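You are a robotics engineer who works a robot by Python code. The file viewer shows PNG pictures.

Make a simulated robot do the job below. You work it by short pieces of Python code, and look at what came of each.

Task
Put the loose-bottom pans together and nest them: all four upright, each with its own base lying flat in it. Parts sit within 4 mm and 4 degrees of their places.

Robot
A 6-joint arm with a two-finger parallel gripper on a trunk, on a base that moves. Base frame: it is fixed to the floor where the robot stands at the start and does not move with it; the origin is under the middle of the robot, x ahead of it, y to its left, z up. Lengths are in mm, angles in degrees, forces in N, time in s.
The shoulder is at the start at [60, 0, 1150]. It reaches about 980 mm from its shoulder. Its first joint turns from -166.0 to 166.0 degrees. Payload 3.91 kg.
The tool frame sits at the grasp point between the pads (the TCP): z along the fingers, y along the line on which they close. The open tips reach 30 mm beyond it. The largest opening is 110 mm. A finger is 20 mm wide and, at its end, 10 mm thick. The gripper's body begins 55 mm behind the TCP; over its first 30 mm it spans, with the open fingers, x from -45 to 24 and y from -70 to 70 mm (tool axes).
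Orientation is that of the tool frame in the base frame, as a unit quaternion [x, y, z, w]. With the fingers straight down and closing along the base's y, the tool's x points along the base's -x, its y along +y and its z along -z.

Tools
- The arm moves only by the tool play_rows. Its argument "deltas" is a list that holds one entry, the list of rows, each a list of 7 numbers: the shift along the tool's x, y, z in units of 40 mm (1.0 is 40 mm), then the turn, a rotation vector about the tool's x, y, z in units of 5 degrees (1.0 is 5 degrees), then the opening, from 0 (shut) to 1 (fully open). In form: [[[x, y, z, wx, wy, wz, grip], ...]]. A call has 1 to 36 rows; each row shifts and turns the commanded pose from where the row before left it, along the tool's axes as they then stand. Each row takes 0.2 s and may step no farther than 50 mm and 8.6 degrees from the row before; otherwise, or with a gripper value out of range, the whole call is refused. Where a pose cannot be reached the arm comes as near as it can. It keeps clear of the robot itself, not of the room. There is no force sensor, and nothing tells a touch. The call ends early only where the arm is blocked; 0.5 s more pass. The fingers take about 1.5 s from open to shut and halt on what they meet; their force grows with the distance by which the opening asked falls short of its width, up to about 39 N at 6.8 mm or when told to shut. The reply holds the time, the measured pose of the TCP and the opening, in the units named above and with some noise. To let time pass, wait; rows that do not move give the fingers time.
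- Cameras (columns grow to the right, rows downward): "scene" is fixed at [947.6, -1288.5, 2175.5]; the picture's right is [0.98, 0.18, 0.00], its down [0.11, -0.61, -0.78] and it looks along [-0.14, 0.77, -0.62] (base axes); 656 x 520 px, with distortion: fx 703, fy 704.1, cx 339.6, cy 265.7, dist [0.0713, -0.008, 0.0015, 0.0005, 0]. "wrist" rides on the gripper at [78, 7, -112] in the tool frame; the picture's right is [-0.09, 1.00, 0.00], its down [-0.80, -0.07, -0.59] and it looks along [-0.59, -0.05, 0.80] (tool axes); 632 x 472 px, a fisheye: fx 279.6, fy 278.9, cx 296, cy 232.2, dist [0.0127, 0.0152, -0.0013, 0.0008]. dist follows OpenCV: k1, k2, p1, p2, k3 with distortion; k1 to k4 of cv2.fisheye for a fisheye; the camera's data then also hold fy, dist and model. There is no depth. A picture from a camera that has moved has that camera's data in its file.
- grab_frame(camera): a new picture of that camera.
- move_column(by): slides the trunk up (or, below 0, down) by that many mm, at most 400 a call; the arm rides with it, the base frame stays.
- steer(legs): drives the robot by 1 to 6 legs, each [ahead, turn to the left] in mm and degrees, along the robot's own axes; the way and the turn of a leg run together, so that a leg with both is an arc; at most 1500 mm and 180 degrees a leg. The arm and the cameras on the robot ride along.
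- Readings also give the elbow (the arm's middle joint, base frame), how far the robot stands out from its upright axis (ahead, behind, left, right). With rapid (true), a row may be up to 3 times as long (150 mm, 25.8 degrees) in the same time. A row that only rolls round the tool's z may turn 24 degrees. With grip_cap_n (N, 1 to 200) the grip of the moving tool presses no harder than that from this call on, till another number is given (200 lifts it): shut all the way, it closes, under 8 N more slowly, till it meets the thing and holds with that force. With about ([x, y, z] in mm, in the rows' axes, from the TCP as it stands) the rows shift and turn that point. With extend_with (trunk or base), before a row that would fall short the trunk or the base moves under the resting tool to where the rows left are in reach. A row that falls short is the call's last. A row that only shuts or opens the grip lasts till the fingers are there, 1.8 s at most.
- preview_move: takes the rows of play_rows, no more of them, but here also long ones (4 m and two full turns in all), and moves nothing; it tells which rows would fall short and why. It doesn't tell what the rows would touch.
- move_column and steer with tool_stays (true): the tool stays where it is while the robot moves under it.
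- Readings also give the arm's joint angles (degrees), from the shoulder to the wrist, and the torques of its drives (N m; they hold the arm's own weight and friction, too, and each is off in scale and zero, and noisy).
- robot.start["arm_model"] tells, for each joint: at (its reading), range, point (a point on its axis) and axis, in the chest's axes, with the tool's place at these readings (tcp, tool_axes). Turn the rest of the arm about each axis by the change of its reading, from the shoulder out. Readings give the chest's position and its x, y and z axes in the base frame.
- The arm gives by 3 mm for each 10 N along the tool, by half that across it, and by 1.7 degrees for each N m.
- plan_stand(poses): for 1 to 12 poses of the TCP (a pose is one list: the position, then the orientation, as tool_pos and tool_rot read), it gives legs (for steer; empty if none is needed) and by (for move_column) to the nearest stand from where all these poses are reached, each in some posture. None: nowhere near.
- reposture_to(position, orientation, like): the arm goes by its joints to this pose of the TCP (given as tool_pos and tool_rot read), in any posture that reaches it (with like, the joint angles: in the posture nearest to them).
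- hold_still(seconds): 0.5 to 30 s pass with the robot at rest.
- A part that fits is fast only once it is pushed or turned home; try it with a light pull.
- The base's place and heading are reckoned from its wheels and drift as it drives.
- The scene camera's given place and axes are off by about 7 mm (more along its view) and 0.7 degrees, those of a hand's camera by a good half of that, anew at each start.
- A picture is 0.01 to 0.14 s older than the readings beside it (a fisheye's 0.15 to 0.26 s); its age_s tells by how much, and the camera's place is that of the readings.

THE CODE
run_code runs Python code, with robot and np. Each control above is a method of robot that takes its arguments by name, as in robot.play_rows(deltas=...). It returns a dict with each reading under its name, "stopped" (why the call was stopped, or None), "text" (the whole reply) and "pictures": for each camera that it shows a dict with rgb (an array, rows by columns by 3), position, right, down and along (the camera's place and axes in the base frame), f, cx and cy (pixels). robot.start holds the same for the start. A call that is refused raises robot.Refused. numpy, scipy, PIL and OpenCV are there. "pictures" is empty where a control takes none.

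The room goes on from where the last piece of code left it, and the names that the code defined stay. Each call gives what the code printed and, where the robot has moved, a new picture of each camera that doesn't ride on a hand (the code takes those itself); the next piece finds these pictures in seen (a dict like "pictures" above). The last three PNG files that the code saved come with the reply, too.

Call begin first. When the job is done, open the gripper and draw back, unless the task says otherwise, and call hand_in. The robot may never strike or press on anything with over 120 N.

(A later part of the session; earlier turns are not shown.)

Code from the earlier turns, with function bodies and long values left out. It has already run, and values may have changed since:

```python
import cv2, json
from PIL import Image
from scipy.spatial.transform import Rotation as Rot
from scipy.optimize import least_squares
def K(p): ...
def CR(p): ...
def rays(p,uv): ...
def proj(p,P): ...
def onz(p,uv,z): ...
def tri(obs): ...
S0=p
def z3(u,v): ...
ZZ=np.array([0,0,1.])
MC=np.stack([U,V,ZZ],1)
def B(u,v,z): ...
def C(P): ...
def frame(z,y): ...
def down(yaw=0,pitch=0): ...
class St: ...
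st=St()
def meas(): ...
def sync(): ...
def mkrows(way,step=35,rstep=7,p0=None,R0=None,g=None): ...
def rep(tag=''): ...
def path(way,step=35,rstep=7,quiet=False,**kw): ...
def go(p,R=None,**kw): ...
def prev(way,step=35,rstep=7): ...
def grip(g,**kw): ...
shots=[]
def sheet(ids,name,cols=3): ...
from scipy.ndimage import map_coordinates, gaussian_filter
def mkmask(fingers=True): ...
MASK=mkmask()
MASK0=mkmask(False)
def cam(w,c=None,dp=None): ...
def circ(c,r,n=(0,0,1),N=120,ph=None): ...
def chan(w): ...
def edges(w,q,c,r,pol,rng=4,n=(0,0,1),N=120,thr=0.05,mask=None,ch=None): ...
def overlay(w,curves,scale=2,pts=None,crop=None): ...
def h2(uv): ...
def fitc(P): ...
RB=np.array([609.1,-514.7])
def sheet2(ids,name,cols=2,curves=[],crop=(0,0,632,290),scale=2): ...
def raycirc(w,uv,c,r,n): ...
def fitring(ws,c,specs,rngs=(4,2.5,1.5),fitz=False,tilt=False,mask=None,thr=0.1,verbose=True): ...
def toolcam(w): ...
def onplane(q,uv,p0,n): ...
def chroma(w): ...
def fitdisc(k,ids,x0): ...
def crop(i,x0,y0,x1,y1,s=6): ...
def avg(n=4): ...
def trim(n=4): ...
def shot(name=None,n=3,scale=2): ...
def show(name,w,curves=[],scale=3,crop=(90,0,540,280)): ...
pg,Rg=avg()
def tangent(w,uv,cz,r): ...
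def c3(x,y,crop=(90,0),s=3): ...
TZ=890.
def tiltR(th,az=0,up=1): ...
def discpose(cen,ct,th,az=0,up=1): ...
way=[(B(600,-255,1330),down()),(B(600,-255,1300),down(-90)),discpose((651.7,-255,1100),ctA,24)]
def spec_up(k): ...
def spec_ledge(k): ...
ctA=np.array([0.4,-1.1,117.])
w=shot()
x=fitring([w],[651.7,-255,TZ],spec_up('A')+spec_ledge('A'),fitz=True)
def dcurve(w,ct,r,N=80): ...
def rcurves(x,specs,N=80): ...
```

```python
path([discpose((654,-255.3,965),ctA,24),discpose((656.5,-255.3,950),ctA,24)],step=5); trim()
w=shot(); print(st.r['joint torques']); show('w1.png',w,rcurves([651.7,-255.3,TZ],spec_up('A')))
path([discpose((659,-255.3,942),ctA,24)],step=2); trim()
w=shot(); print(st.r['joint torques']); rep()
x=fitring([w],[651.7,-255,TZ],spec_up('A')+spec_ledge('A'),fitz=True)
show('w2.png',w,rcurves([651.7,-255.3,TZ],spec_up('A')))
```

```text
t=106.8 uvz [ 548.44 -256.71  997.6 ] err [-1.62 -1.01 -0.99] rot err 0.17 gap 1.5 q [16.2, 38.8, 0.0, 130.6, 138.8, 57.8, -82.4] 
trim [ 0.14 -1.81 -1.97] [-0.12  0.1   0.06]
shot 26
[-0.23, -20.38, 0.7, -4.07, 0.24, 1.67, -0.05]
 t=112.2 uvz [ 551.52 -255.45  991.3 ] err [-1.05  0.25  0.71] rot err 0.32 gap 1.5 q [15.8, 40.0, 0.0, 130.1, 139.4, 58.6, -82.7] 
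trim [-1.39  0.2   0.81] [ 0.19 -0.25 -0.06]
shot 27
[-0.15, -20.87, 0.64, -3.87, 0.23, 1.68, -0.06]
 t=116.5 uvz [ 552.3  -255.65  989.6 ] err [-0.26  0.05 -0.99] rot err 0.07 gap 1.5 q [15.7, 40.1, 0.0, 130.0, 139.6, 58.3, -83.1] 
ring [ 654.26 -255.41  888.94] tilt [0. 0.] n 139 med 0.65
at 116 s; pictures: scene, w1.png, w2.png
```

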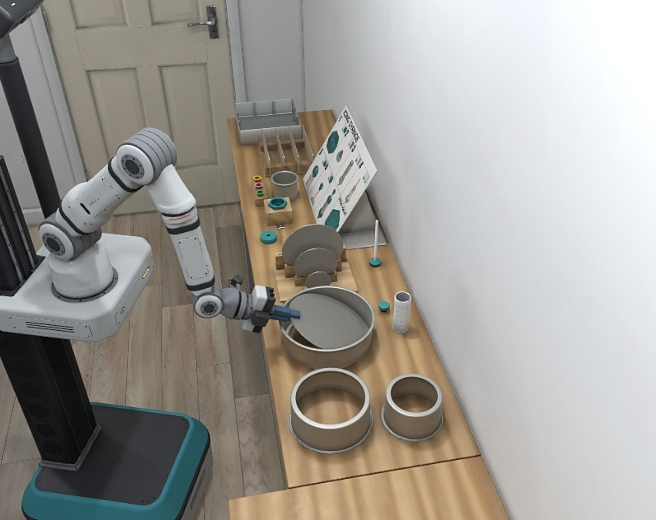

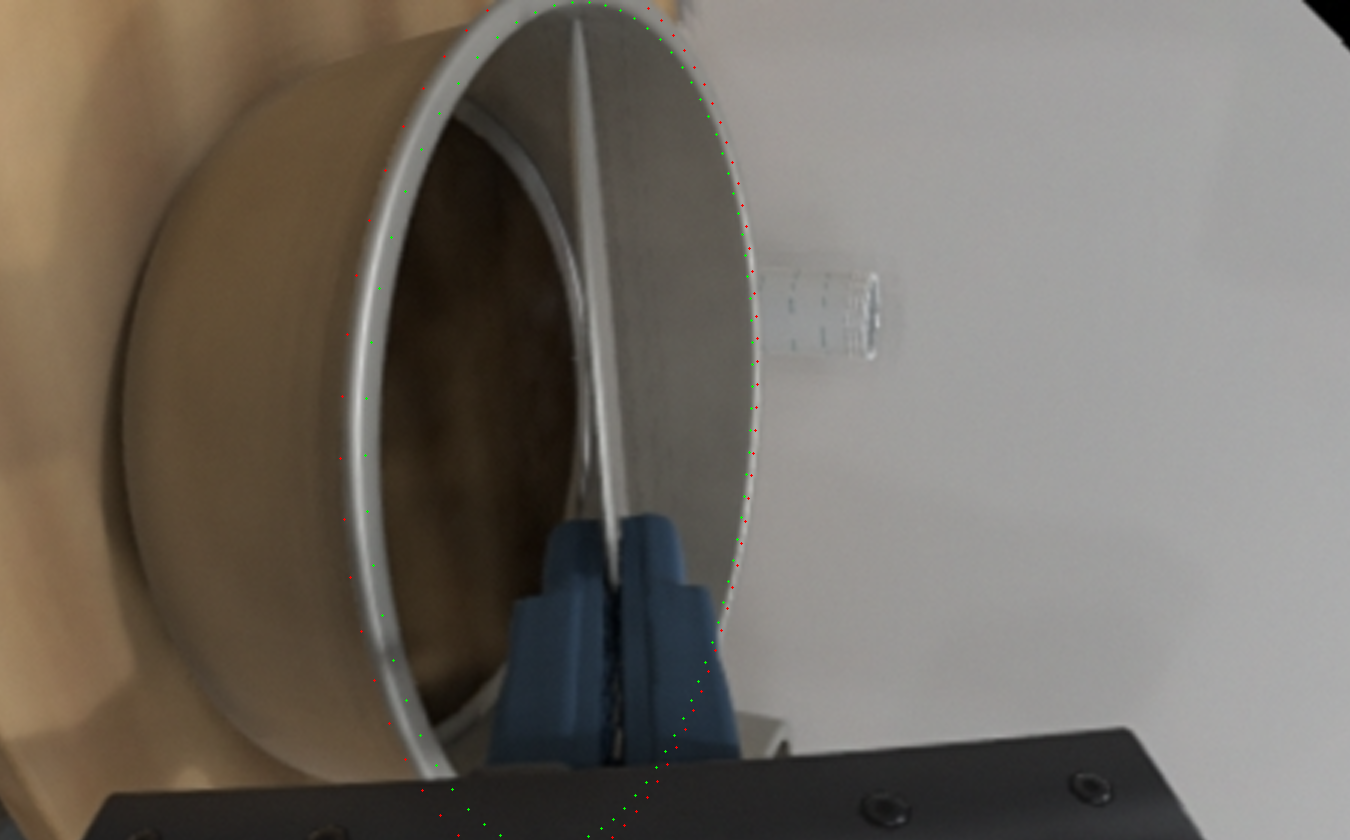

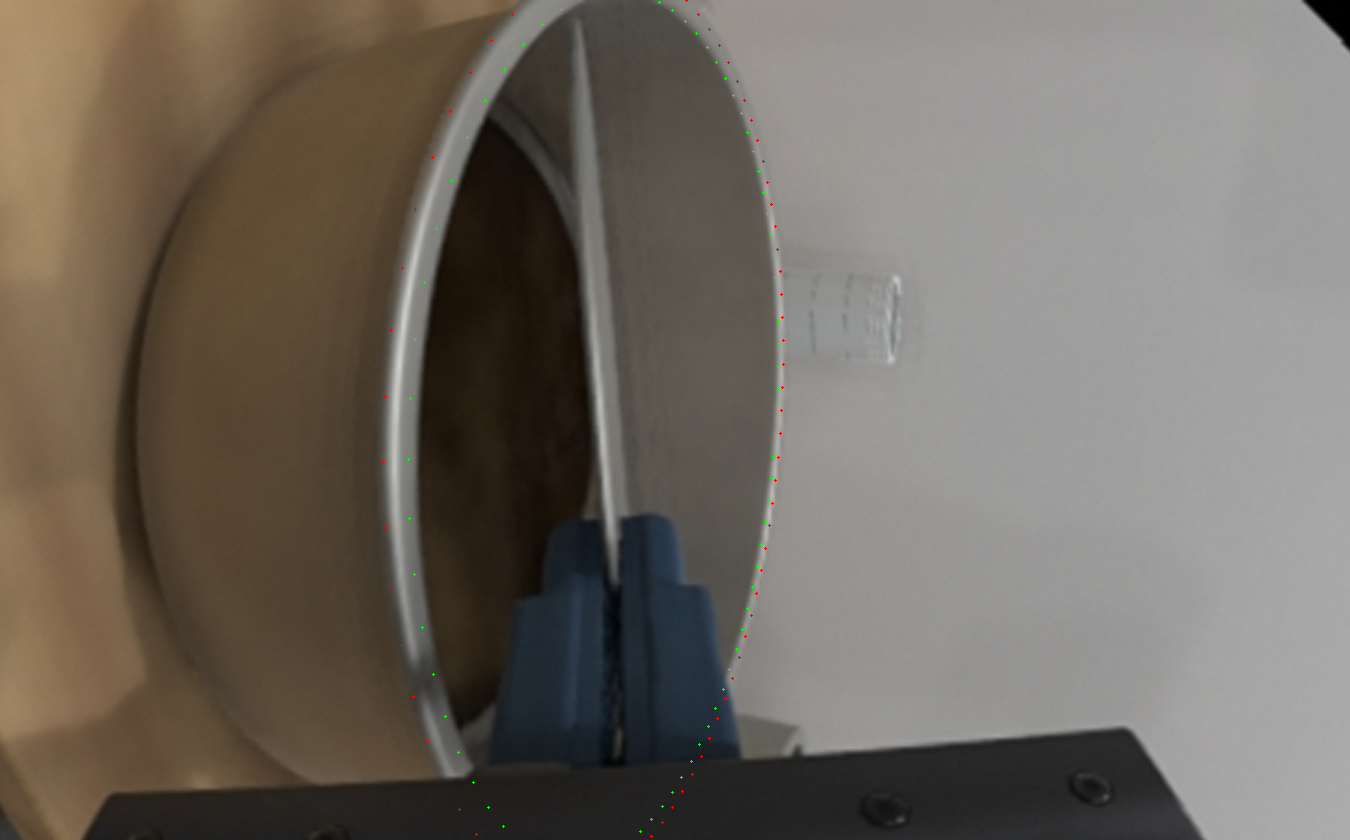

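```python
go(st.p+np.array([0,0,-2.])); 
grip(0.085); w=shot(n=1); show('w1.png',w)
zt=st.R.apply([0,0,1]); go(st.p-zt*48,step=49)
w=shot(n=2); show('w2.png',w)
```

```text
t=117.1 uvz [ 552.71 -255.7   989.1 ] err [0.14 0.   0.51] rot err 0.07 gap 1.5 q [15.7, 40.3, 0.0, 129.9, 139.7, 58.5, -83.2] 
grip t=117.6 uvz [ 552.33 -255.55  988.9 ] err [-0.23  0.15  0.31] rot err 0.18 gap 9.3 q [15.7, 40.3, 0.0, 130.0, 139.7, 58.3, -83.2] 
shot 28
 t=118.8 uvz [ 509.76 -254.01 1009.1 ] err [1.05 1.69 0.98] rot err 0.07 gap 9.2 q [19.8, 35.3, 0.0, 136.4, 136.0, 60.0, -83.8] 
shot 29
at 120 s; pictures: scene, w1.png, w2.png
```

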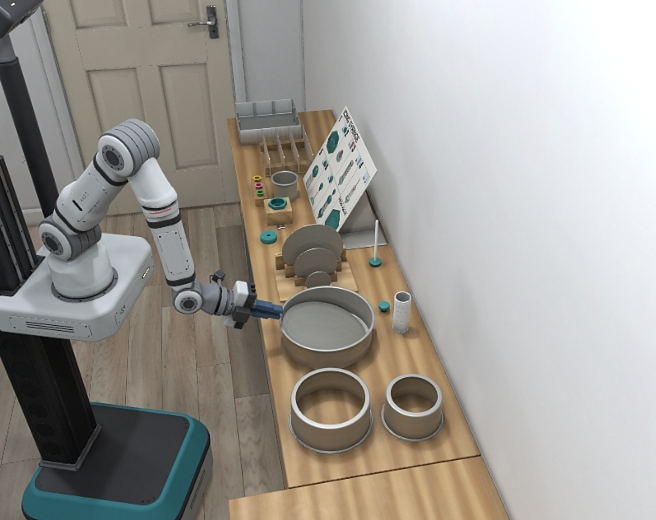

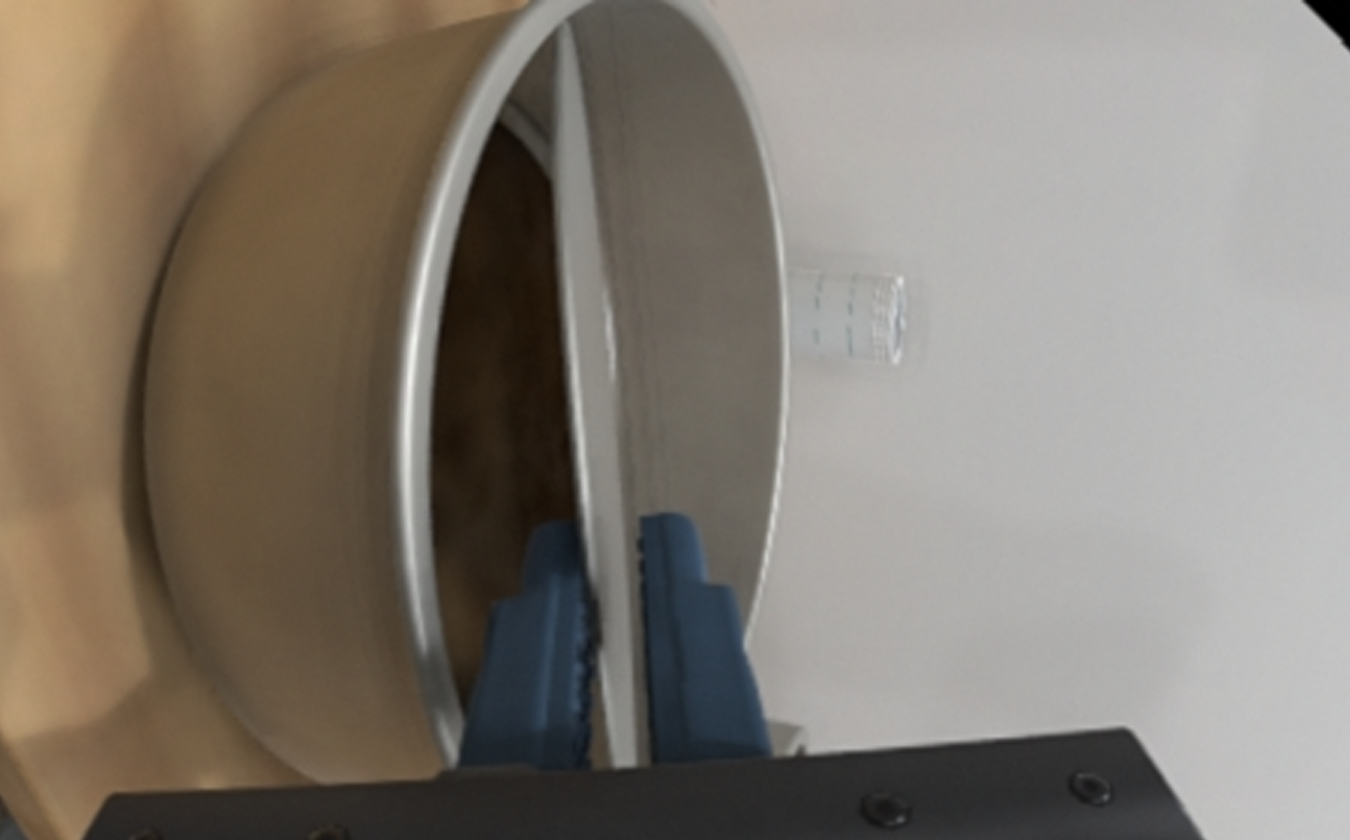

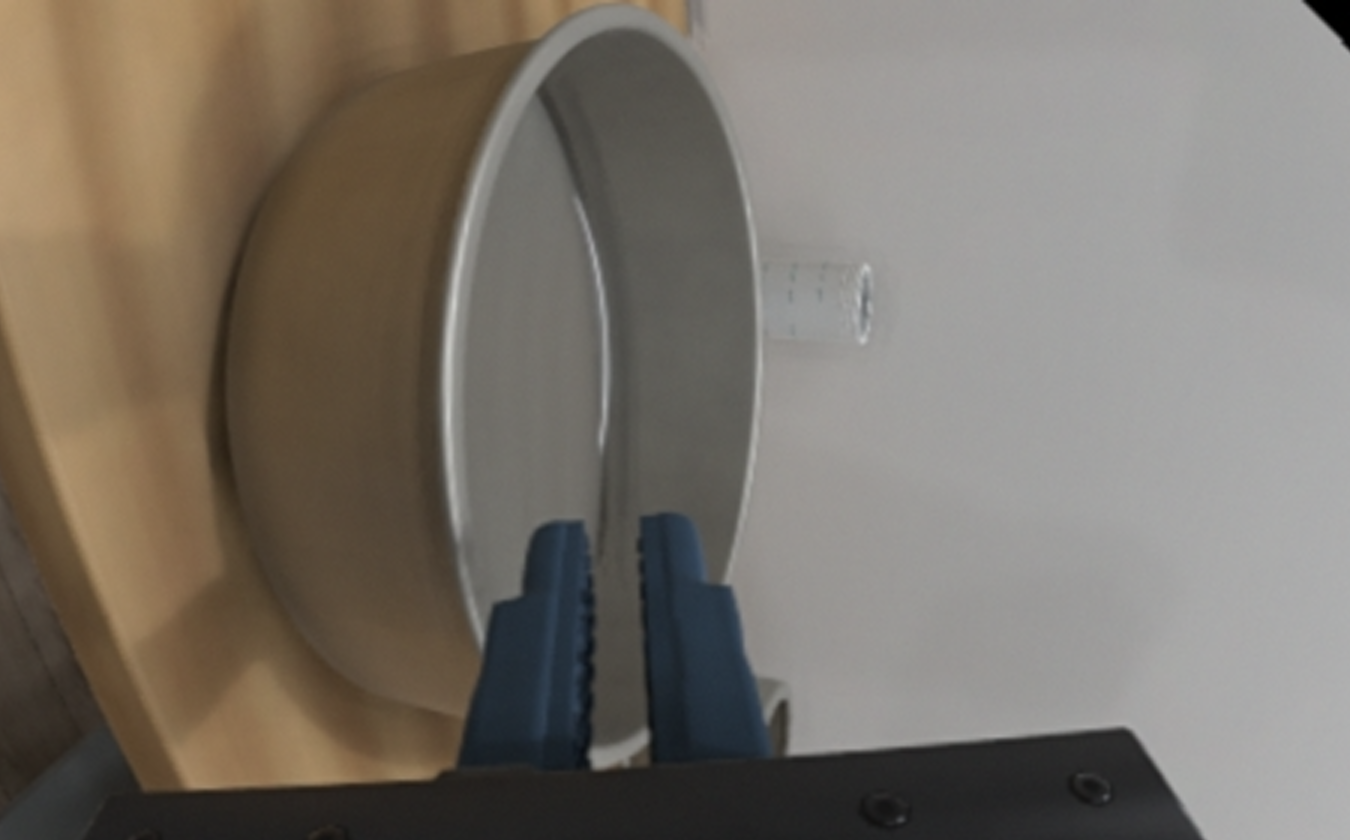

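```python
st.g=1.0
go(B(510,-255,1009)+np.array([0,0,0.]),quiet=True) if False else None
st.g=0.085
path([(B(510,-255,1130),st.R)],quiet=True); st.g=1.0
path([(B(620,-255,1130),down(-90))]); w1=shot()
path([(B(650,-255,1110),down(0,-12))]); w2=shot()
x=fitring([w1,w2],[651.7,-255,TZ],spec_up('A'),fitz=True)
cv=rcurves(x,[(5,111.3,0)],N=40)
show('w1.png',w1,cv); show('w2.png',w2,cv)
```

```text
t=123.5 uvz [ 619.89 -254.75 1130.7 ] err [-0.11  0.25  0.7 ] rot err 0.24 gap 109.7 q [1.1, 34.7, 0.0, 80.2, 0.0, 65.1, 67.7] 
shot 30
 t=128.1 uvz [ 650.92 -255.31 1111.2 ] err [ 0.92 -0.31  1.2 ] rot err 0.19 gap 109.7 q [-1.4, 46.6, 0.0, 62.6, -4.2, 82.0, -19.2] 
shot 31
ring [ 651.89 -255.57  891.14] tilt [0. 0.] n 377 med 0.26
at 130 s; pictures: scene, w1.png, w2.png
```

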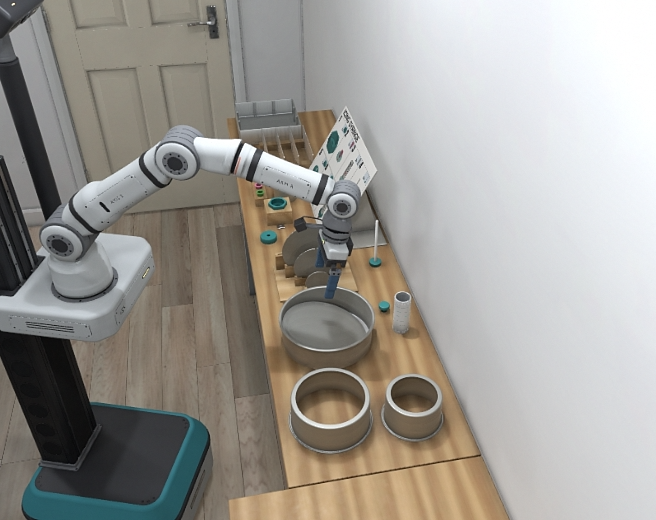

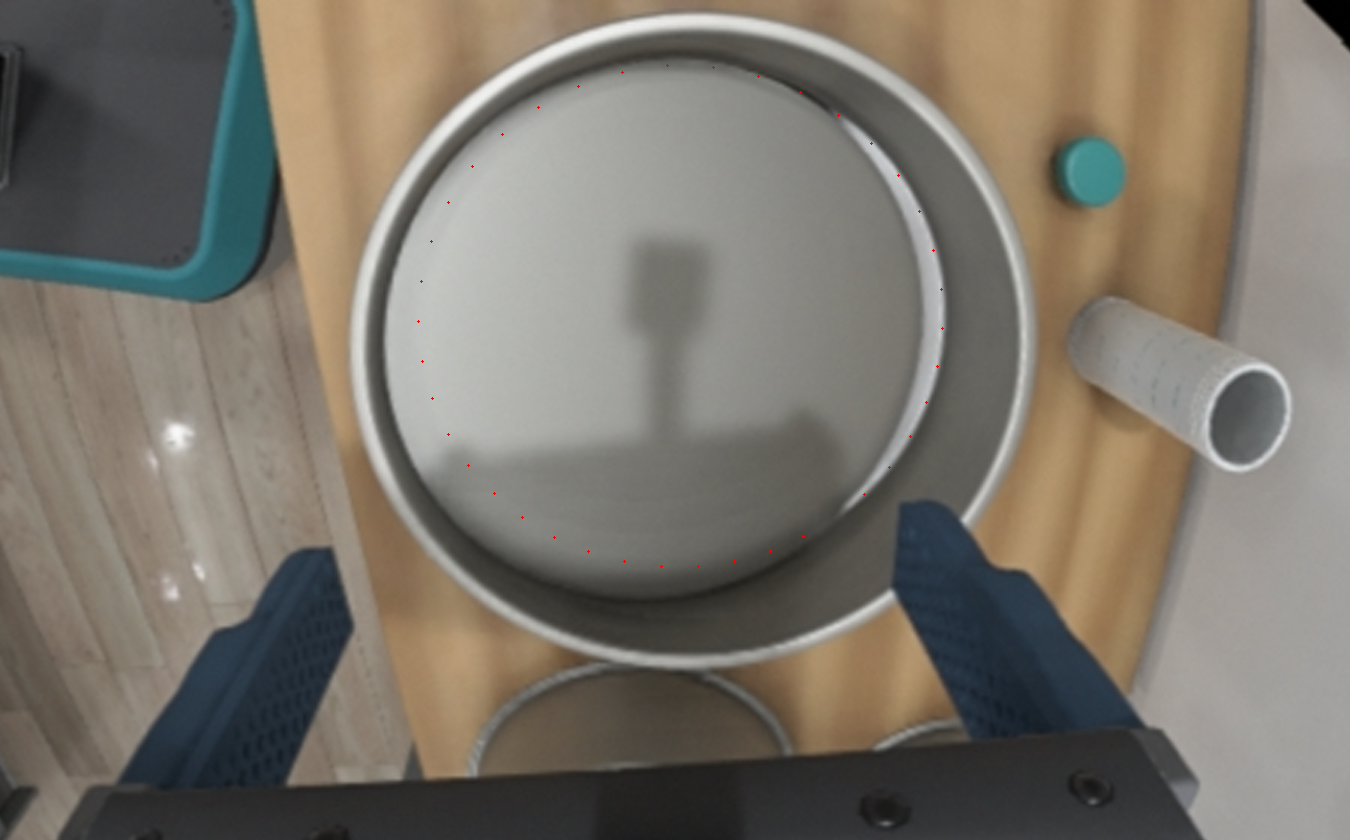

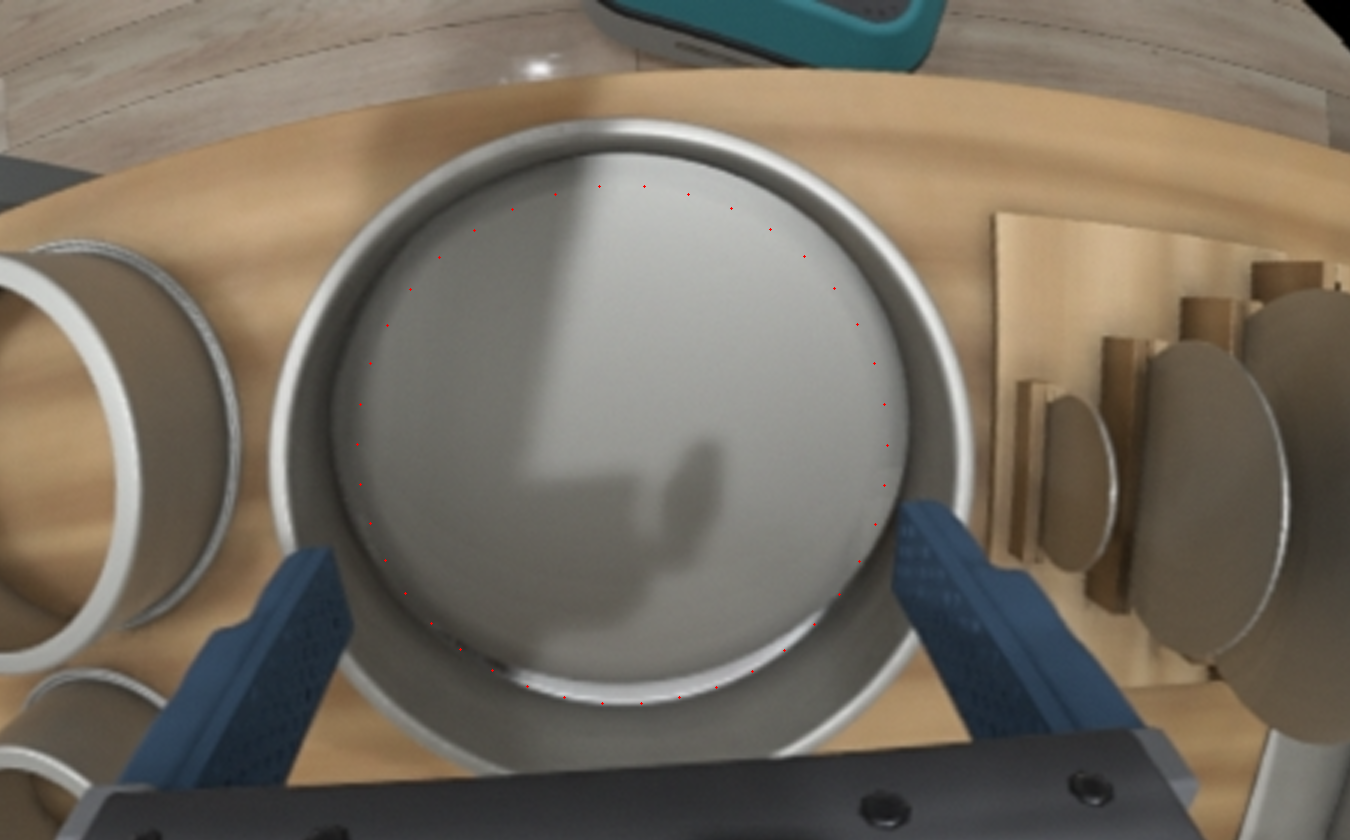

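```python
p1=[c3(*a) for a in [(386,330),(430,180),(560,80),(680,60),(800,100),(870,160),(922,310),(890,440),(800,545),(650,600),(500,555),(415,450)]]
p2=[c3(*a) for a in [(620,152),(480,190),(370,305),(333,420),(370,560),(520,668),(620,682),(760,650),(880,530),(908,420),(860,275),(750,180)]]
f=lambda x: np.r_[raycirc(shots[30],p1,x[:3],111.3,(x[3],x[4],1)),raycirc(shots[31],p2,x[:3],111.3,(x[3],x[4],1))]
s=least_squares(f,[647,-255,915,.2,0],x_scale=[1,1,1,.01,.01],loss='soft_l1'); print(s.x[:3],np.degrees(np.arctan(s.x[3:])),s.fun)
P=C(circ(s.x[:3],111.3,(s.x[3],s.x[4],1))); print(P[P[:,2].argmin()],P[P[:,2].argmax()])
dA=s.x.copy()
Image.fromarray(np.hstack([crop(12,250,40,380,270,5),crop(25,130,20,260,250,5)])).save('w1.png')
```

```text
[ 646.66 -254.28  919.68] [13.96  1.86] [ 0.57 -1.    0.69  0.68  1.11 -0.05 -0.3   0.46  0.33 -0.92  0.32  1.98 -0.91 -0.16  1.76 -0.2  -1.24  0.25  0.57 -0.57 -0.51 -0.71  0.33 -0.69]
[ 753.99 -242.65  892.62] [ 539.33 -265.91  946.74]
at 130 s; pictures: w1.png
```

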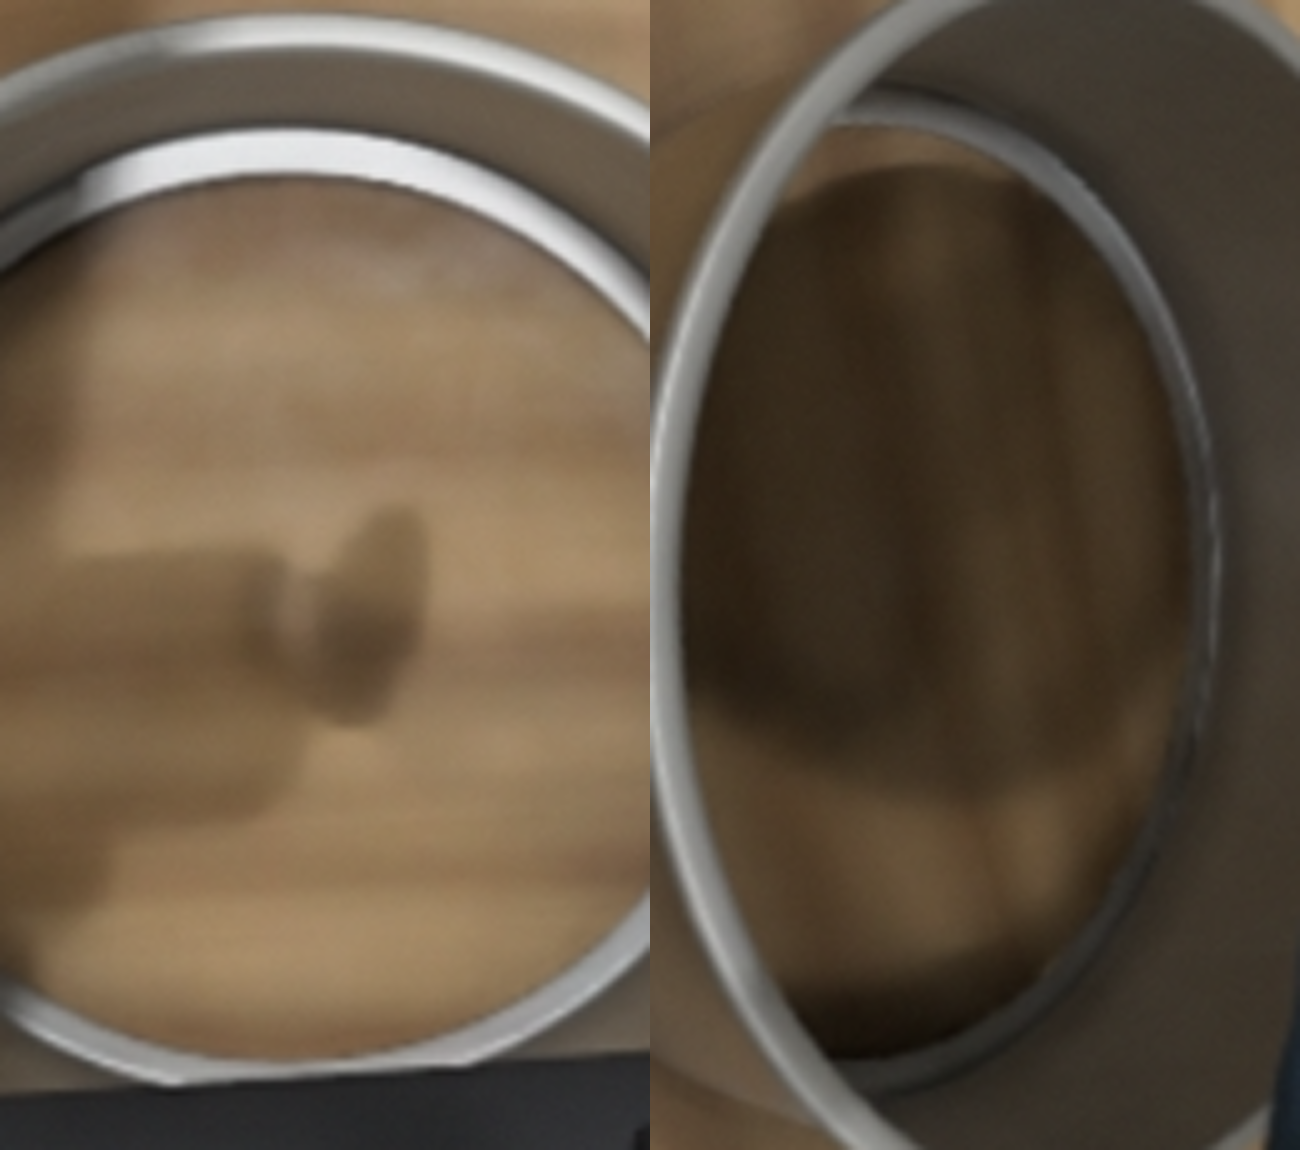

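```python
def crop(i,x0,y0,x1,y1,s=6,g=1): 
    a=cv2.resize(shots[i]['rgb'][y0:y1,x0:x1],None,fx=s,fy=s,interpolation=cv2.INTER_CUBIC); return (255*(a/255.)**g).astype(np.uint8)
Image.fromarray(np.hstack([crop(i,260,0,320,260,6) for i in (26,27,28,29)])).save('w1.png')
for i in (27,28,29):
    q=cam(shots[i]); print(i,[proj(q,B(651.7+r,-255,892.6))[0] for r in (103,112)])
```

```text
27 [array([288.92, 114.24]), array([291.99, 112.57])]
28 [array([290.37, 114.4 ]), array([293.4 , 112.72])]
29 [array([288.93, 107.65]), array([291.64, 106.3 ])]
at 130 s; pictures: w1.png
```

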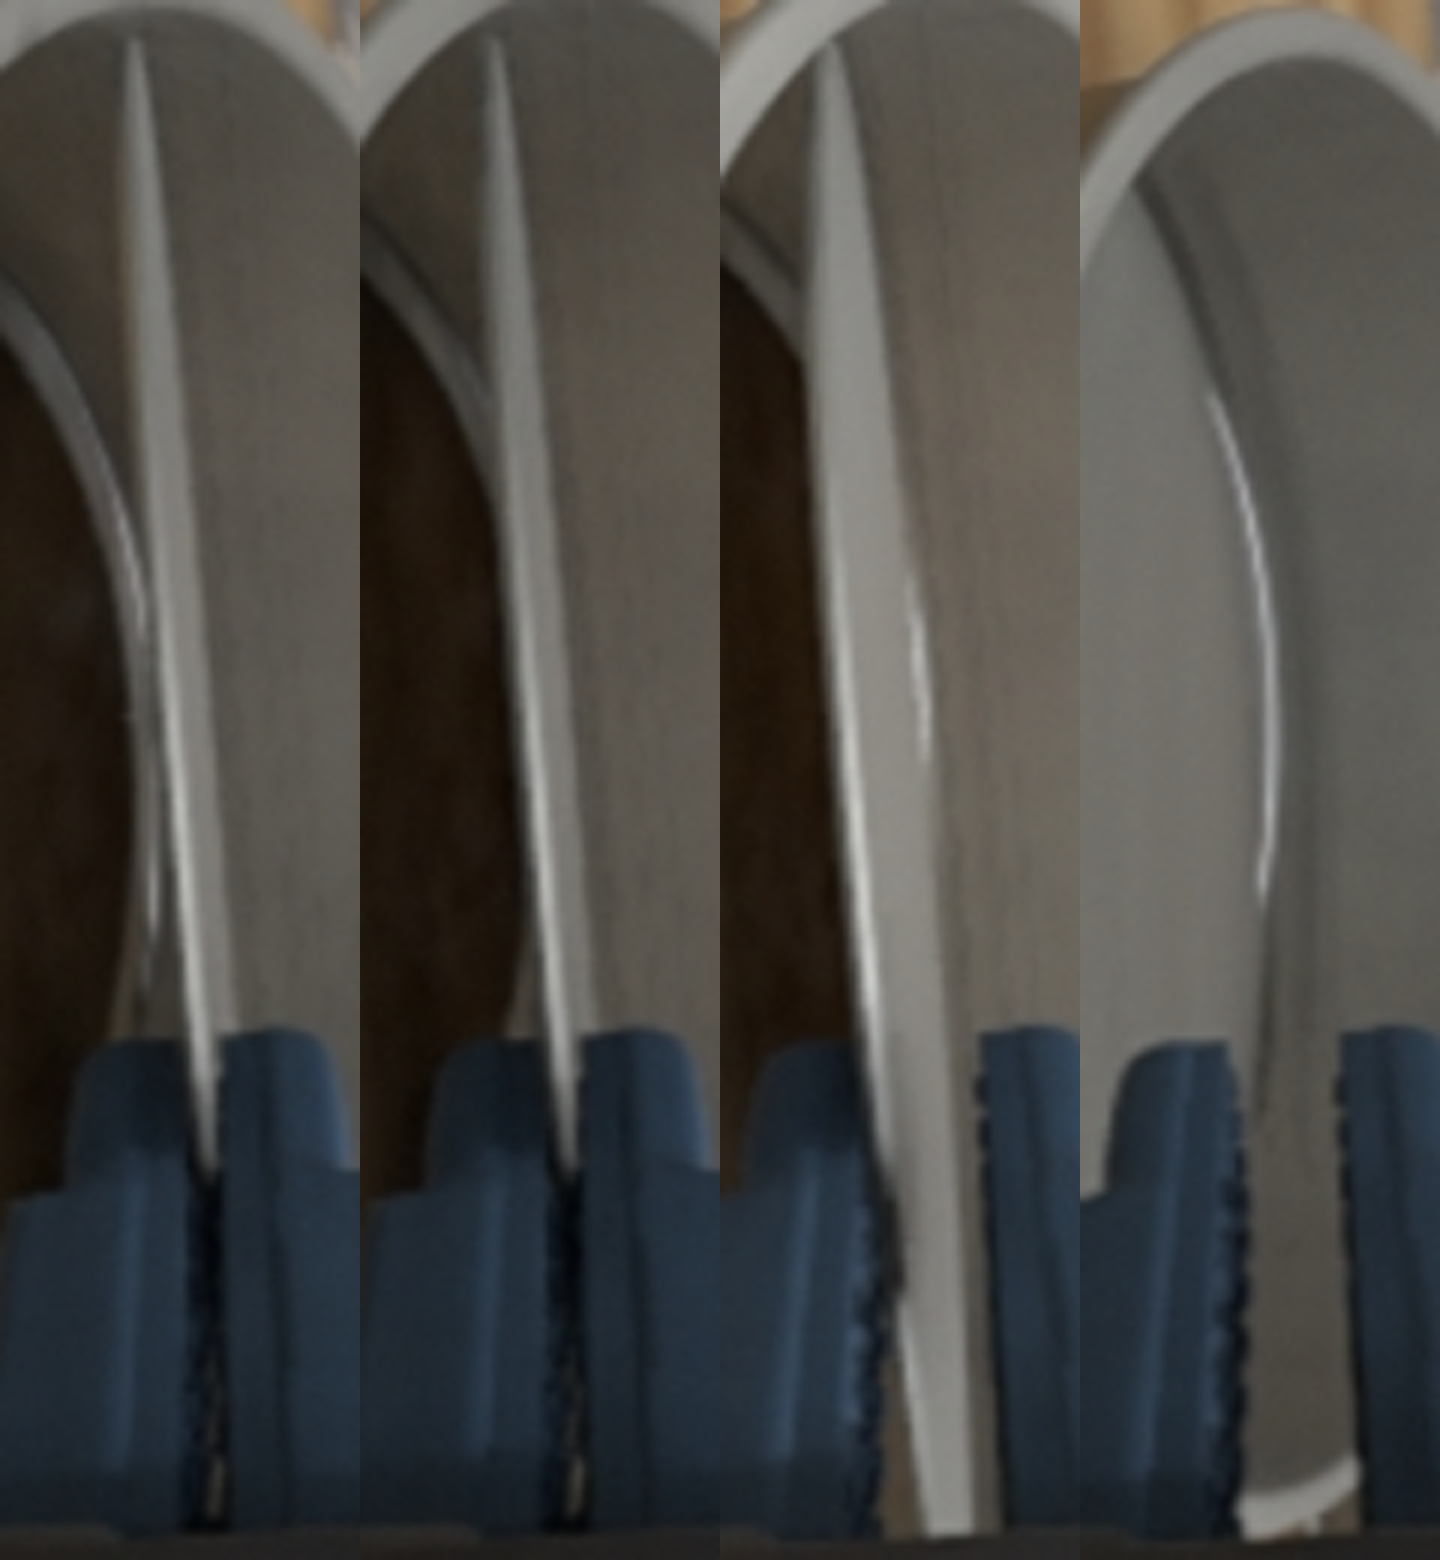

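```python
def pinch(c,rho,zb,az,lean,depth,sgn=1):
    "centre line through the point (rho, zb) of the wall at azimuth az; tips `depth` below it"
    a=np.radians(az); l=np.radians(lean); e=np.array([np.cos(a),np.sin(a),0])
    zt=-e*np.sin(l)-ZZ*np.cos(l); R=frame(zt,sgn*e)
    return (MC@(np.array([c[0],c[1],zb])+e*rho+zt*(depth-30)),R)
RA=np.array([651.8,-255.4])
pg,Rg=pinch(RA,118.4,962.2,60,7.5,47)
zt=Rg.apply([0,0,1])
prev([(pg-zt*90,Rg),(pg,Rg),(pg+ZZ*110,Rg),(pg+B(*(RB-RA),110),Rg),(pg+B(*(RB-RA),55),Rg)])
st.g=0.27
path([(pg-zt*130,Rg),(pg-zt*60,Rg)]); grip(0.27); trim()
w=shot(); x=fitring([w],[*RA,TZ],spec_up('A'),fitz=True,mask=MASK0); show('w1.png',w,rcurves(x,spec_up('A')),crop=(0,0,632,290),scale=2)
```

```text
every row is in reach
 t=131.4 uvz [ 713.94 -148.76 1005.  ] err [ 0.14 -0.76  0.17] rot err 0.23 gap 29.4 q [-12.7, 52.5, 0.0, 67.8, -8.1, 62.5, 25.2] 
grip t=131.7 uvz [ 714.17 -148.74 1005.2 ] err [ 0.36 -0.74  0.37] rot err 0.23 gap 29.4 q [-12.7, 52.5, 0.0, 67.9, -8.1, 62.4, 25.2] 
trim [ 0.37 -0.63  0.39] [-0.23 -0.01 -0.01]
shot 32
ring [ 652.11 -253.46  891.93] tilt [0. 0.] n 156 med 0.33
at 136 s; pictures: scene, w1.png
```

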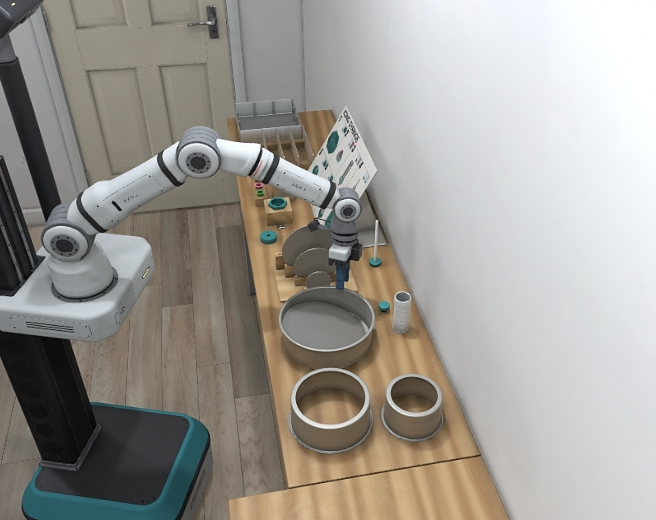

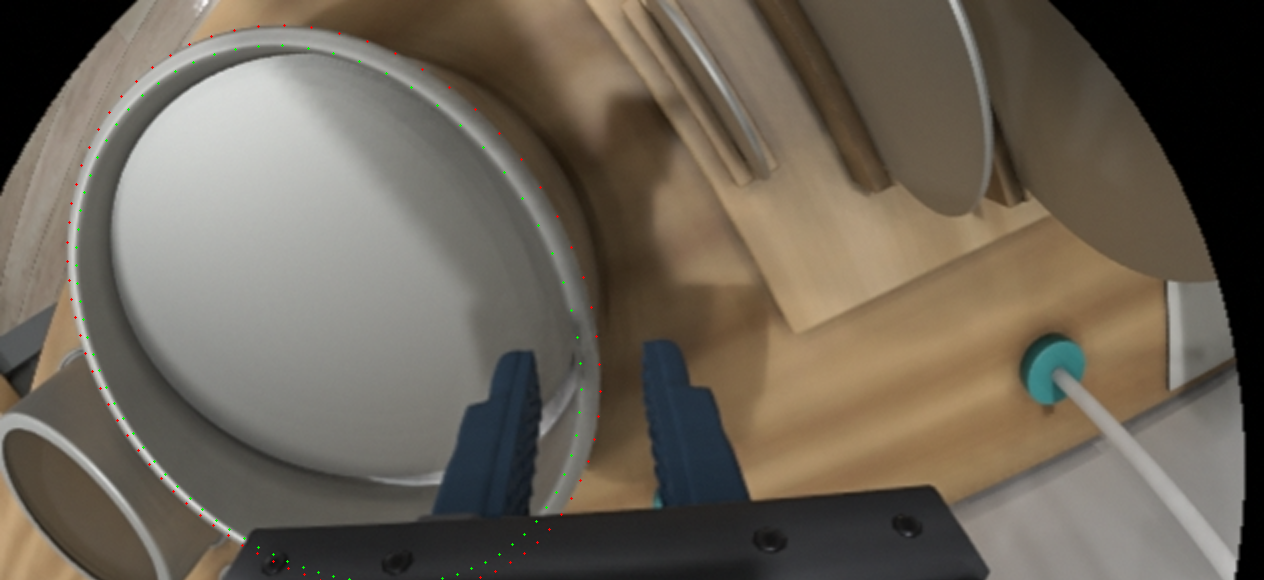

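```python
go(pg,Rg,step=10); grip(0.0); w=shot(); 
x=fitring([w],[*RA,TZ+1],spec_up('A'),fitz=True,tilt=True,mask=MASK0); show('w1.png',w,rcurves(x,spec_up('A')),crop=(0,0,632,290),scale=2)
go(pg+ZZ*25,Rg,step=5); w=shot()
x=fitring([w],[*RA,TZ+24],spec_up('A'),rngs=(8,5,2.5,1.5),fitz=True,tilt=True,mask=MASK0); show('w2.png',w,rcurves(x,spec_up('A')),crop=(0,0,632,290),scale=2); rep(); print(st.r['joint torques'])
```

```text
t=137.3 uvz [ 709.44 -153.12  945.7 ] err [-0.45  1.67  0.35] rot err 0.38 gap 29.4 q [-12.1, 56.6, 0.0, 69.9, -8.0, 56.2, 25.3] 
grip t=138.0 uvz [ 709.63 -153.19  945.6 ] err [-0.26  1.6   0.25] rot err 1.09 gap 6.4 q [-11.9, 56.5, 0.0, 70.1, -7.3, 55.7, 24.7] 
shot 33
ring [ 651.85 -262.91  886.09] tilt [2.21 3.63] n 46 med 0.34
 t=141.4 uvz [ 710.48 -154.59  969.5 ] err [ 0.58  0.19 -0.85] rot err 0.28 gap 6.4 q [-12.1, 54.8, 0.0, 69.3, -8.0, 59.0, 25.0] 
shot 34
ring [ 647.71 -256.17  918.07] tilt [1.29 2.13] n 59 med 0.31
 t=142.9 uvz [ 710.48 -154.59  969.5 ] err [ 0.58  0.19 -0.85] rot err 0.28 gap 6.4 q [-12.1, 54.8, 0.0, 69.2, -8.0, 59.0, 25.0] 
[-0.06, -30.03, 0.58, -8.7, -0.52, 0.29, -0.09]
at 143 s; pictures: scene, w1.png, w2.png
```

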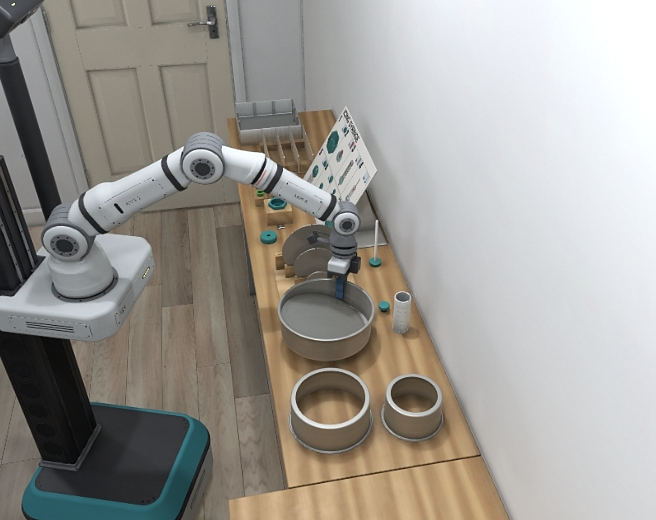

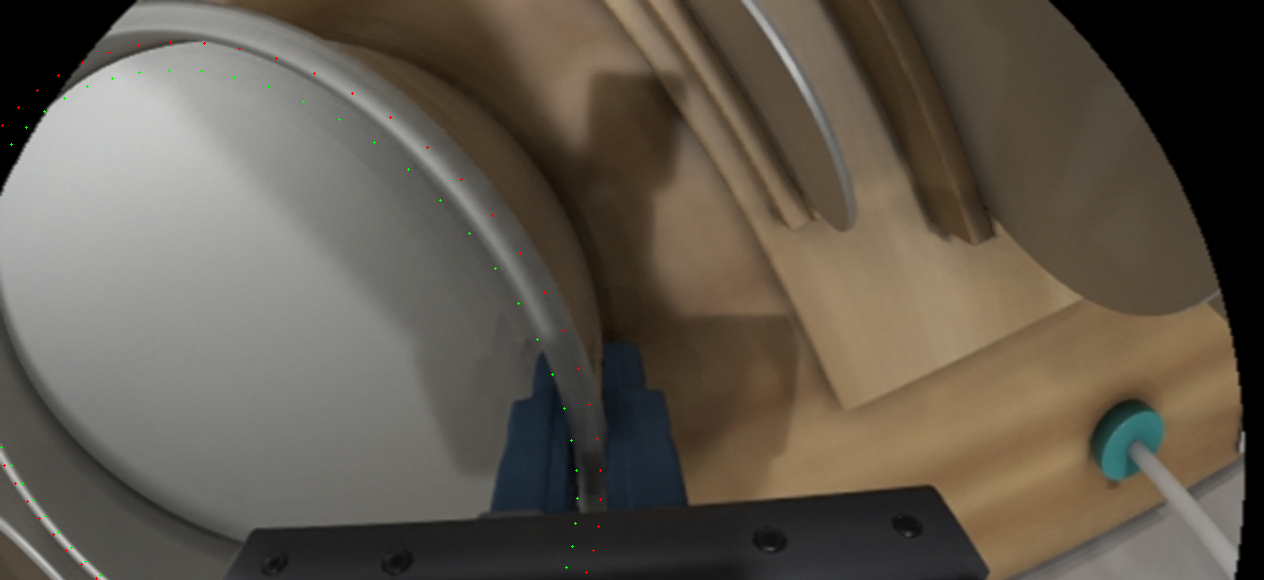

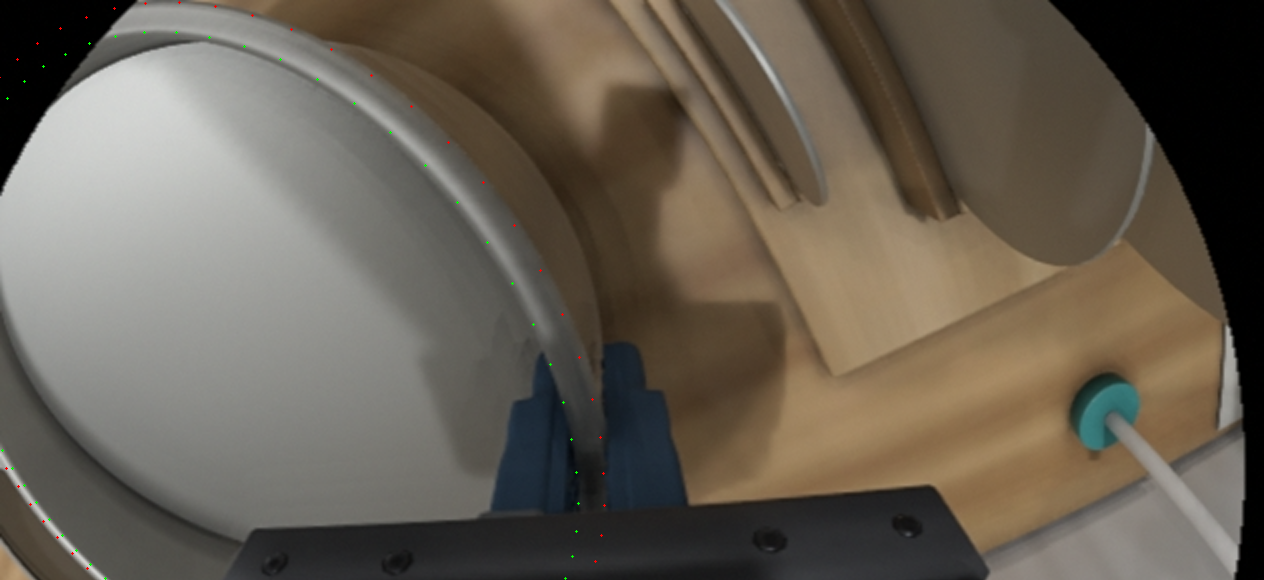

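```python
def sil(q,c,n,rho,a,side,ph):
    P=circ(c,rho,n,ph=ph); T=circ(c,rho,n,ph=ph+1e-3)-P; O=circ(c,rho+1,n,ph=ph)-P
    d=P-q['position']; D=np.linalg.norm(d,axis=1)[:,None]; d=d/D; N=np.cross(T,d); N/=np.linalg.norm(N,axis=1)[:,None]
    nb=MC@np.array(n); N*=np.sign(-(d@nb).mean())*-1*np.sign((np.cross(T,-nb[None])*O).sum(1))[:,None]*-1
    return P+side*a*(N*np.sqrt(1-(a/D)**2)-d*a/D)
def gedges(w,q,fun,pol,rng,N=120,thr=.08,mask=None):
    "fun(ph,off)->3D points; off>0 is 'outside'"
    mask=MASK if mask is None else mask
    ph=np.linspace(0,2*np.pi,N,endpoint=False)
    a=proj(q,fun(ph,0)); t=proj(q,fun(ph+.01,0))-a; o=proj(q,fun(ph,1))-a
    nn=np.c_[t[:,1],-t[:,0]]; nn/=np.linalg.norm(nn,axis=1)[:,None]; nn*=np.sign((nn*o).sum(1))[:,None]
    s=np.arange(-rng-1,rng+1.01,.25); P=a[:,None]+nn[:,None]*s[None,:,None]
    I=map_coordinates(chan(w),[P[...,1],P[...,0]],order=3,mode='nearest')
    G=(I[:,4:]-I[:,:-4]); G=np.abs(G) if pol==0 else G*pol; ss=s[2:-2]
    k=G.argmax(1); ok=(k>0)&(k<len(ss)-1)&(G.max(1)>thr)
    k=np.clip(k,1,len(ss)-2); i=np.arange(N); d=(G[i,k-1]-G[i,k+1])/(2*(G[i,k-1]-2*G[i,k]+G[i,k+1])-1e-12)
    e=a+nn*(ss[k]+.25*np.clip(d,-1,1))[:,None]; H,W_=w['rgb'].shape[:2]
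    ok&=(e[:,0]>3)&(e[:,0]<W_-4)&(e[:,1]>3)&(e[:,1]<H-4)
    if w['model']=='fisheye': ok&=mask[np.clip(e[:,1].round().astype(int),0,H-1),np.clip(e[:,0].round().astype(int),0,W_-1)]
    return ph[ok],e[ok],nn[ok]
q=cam(shots[1]); t=np.array([0.,1,2]); print(np.linalg.norm(C(sil(q,[*RA,962],(0,0,1),118,3,1,t))[:,:2]-RA,axis=1))
def fitbead(ws,x,free,rngs=(3,2,1.5),mask=None,verbose=True,qs=None):
    "x: u,v,z of bead centre, nx, ny, rho, a"
    x=np.array(x,float); qs=qs or [cam(w) for w in ws]
    def pts(q,x,side,ph,off=0):
        n=np.array([x[3],x[4],1]); n/=np.linalg.norm(n); bias=.25*np.linalg.norm(B(*x[:3])-q['position'])/q['f']
        return sil(q,x[:3],n,x[5],x[6]+bias+off*.3,side,ph)
    for rng in rngs:
        obs=[(q,side)+gedges(w,q,lambda ph,off:pts(q,x,side,ph,off),-1,rng,mask=mask) for w,q in zip(ws,qs) for side in (1,-1)]
        obs=[o for o in obs if len(o[2])>2]
        def f(y):
            z=x.copy(); z[free]=y
            return np.concatenate([((proj(q,pts(q,z,side,ph))-e)*nn).sum(1) for q,side,ph,e,nn in obs])
        s=least_squares(f,x[free],loss='cauchy',f_scale=.5,x_scale=np.array([1,1,1,.01,.01,1,1])[free]); x[free]=s.x
    if verbose: print('bead',x[:3],'tilt',np.degrees(x[3:5]),x[5:],'n',len(s.fun),'med',np.median(np.abs(s.fun)).round(2))
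    return x
def bcurves(w,x,N=80):
    n=np.array([x[3],x[4],1]); n/=np.linalg.norm(n); ph=np.linspace(0,2*np.pi,N)
    return [sil(cam(w),x[:3],n,x[5],x[6],sd,ph) for sd in (1,-1)]
xb=fitbead([shots[i] for i in (1,2,5,7,10,11,12,14,24,25,29,30,31,32)],[*RA,963,0,0,118.5,2.8],[0,1,2,5,6])
xb2=fitbead([shots[i] for i in (24,25,26,27,29,32)],[*RA,963,0,0,118.5,2.8],[0,1,2,5,6],mask=MASK0)
# scene camera
SC=np.zeros(6)
def scam(w,c=None):
    c=SC if c is None else c; q=dict(w); u_,_,vt=np.linalg.svd(CR(w)); Rc=u_@vt
    q['position']=w['position']+Rc@c[:3]; q['right'],q['down'],q['along']=(Rc@Rot.from_rotvec(np.radians(c[3:])).as_matrix()).T; return q
kp=[((651.7,-255,964),z3(320.5,716)),((609.1,-514.7,965),z3(332,954)),((793.7,-545.5,965),z3(582,944)),((643.5,430.3,964),z3(194,292.5)),((844.8,-258.2,1000.8),z3(548,652)),((552.8,-94,897),z3(181,662)),((849.6,24.6,1045.7),z3(471,421))]
s=least_squares(lambda c: np.r_[np.concatenate([proj(scam(S0,c),B(*P))[0]-uv for P,uv in kp]),c[:3]/15,c[3:]/1.],np.zeros(6)); SC=s.x; print(SC,s.fun)
cs=[([651.7,-255,964],118.5+3.3,-1),([651.7,-255,964],118.5-3.3,1),([609.1,-514.7,965],88.1,-1),([609.1,-514.7,965],77.2,1),([793.7,-545.5,965],63,-1),([793.7,-545.5,965],51.7,1),([643.5,430.3,964],45.3,-1),([643.5,430.3,964],38.7,1)]
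for rng in (2,1.2):
    obs=[(c,r)+edges(S0,scam(S0),c,r,pol,rng) for c,r,pol in cs]
    s=least_squares(lambda y: np.r_[np.concatenate([((proj(scam(S0,y),circ(c,r,ph=ph))-e)*nn).sum(1) for c,r,ph,e,nn in obs]),np.concatenate([proj(scam(S0,y),B(*P))[0]-uv for P,uv in kp[4:]]),y[:3]/10,y[3:]/1.],SC,loss='soft_l1',f_scale=.5); SC=s.x; print(SC,np.median(np.abs(s.fun)))
sc=seen['scene']; xs_=fitbead([sc],[650,-257,990,.02,.035,xb[5],xb[6]],[0,1,2,3,4],rngs=(5,3,2),qs=[scam(sc)])
xw=fitbead([shots[34],sc],xs_,[0,1,2,3,4],rngs=(8,5,3,2),qs=[cam(shots[34]),scam(sc)],mask=MASK0)
show('w1.png',shots[34],bcurves(shots[34],xw),crop=(0,0,632,290),scale=2)
```

```text
[120.15 120.39 120.89]
bead [ 651.39 -254.97  965.15] tilt [0. 0.] [118.28   2.43] n 2177 med 0.51
bead [ 649.82 -254.6   965.45] tilt [0. 0.] [117.02   2.13] n 704 med 0.48
[-1.49 -2.44  1.85 -0.03  0.73  0.31] [ 0.28 -1.12 -0.15 -0.22  0.09  0.82  0.06  0.39 -0.71 -0.02  0.34  0.58  0.13 -0.46 -0.1  -0.16  0.12 -0.03  0.73  0.31]
[-2.2   3.66 -0.82  0.11  0.78  0.32] 0.21554796631093176
[-2.08  3.84 -0.56  0.11  0.77  0.32] 0.2140699639441085
bead [ 650.55 -250.45  991.01] tilt [1.16 1.58] [118.28   2.43] n 204 med 0.18
bead [ 650.28 -252.58  992.87] tilt [1.22 1.66] [118.28   2.43] n 266 med 0.22
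at 143 s; pictures: w1.png
```

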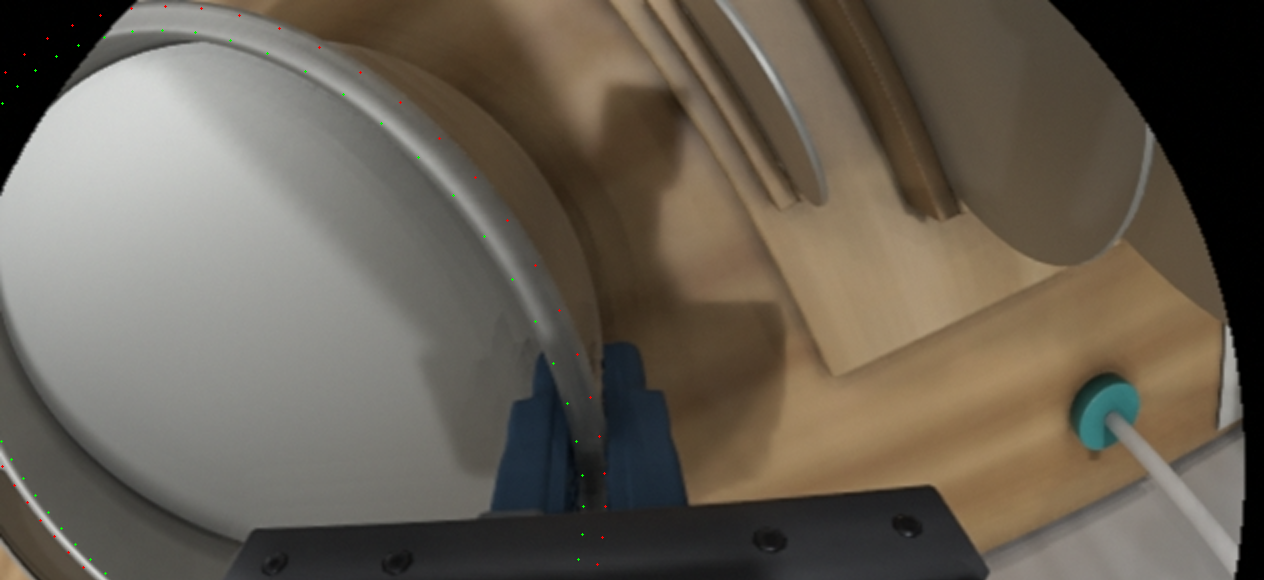

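```python
def held(w,x):
    "object frame (origin x[:3], z along the ring axis) in the tool frame"
    n=np.array([x[3],x[4],1]); n=MC@(n/np.linalg.norm(n)); Ro=Rot.from_rotvec(np.cross(ZZ,n))
    return w['tR'].inv().apply(B(*x[:3])-w['tp']), w['tR'].inv()*Ro
def objpose(H,c,yaw=0):
    R=Rot.from_rotvec([0,0,np.radians(yaw)])*H[1].inv(); return (B(*c)-R.apply(H[0]),R)
HA=held(shots[34],xw)
way=[objpose(HA,(650,-256,1065)),objpose(HA,(603,-514,1065))]
prev(way+[objpose(HA,(603,-514,1020))]); path(way,step=15); trim()
w=shot(); show('w1.png',w,rcurves([*RB,TZ],[(75,87.5,0)]),crop=(0,0,632,290),scale=2); print(st.r['joint torques'])
```

```text
every row is in reach
 t=148.2 uvz [ 662.73 -417.29 1044.9 ] err [-0.91 -1.89 -0.86] rot err 0.19 gap 6.4 q [10.2, 58.0, 0.0, 50.3, -5.5, 71.7, 0.2] 
trim [-0.96 -2.01 -1.16] [ 0.15 -0.04 -0.1 ]
shot 35
[-0.09, -31.98, 0.64, -9.78, -0.59, -0.04, -0.09]
at 152 s; pictures: scene, w1.png
```

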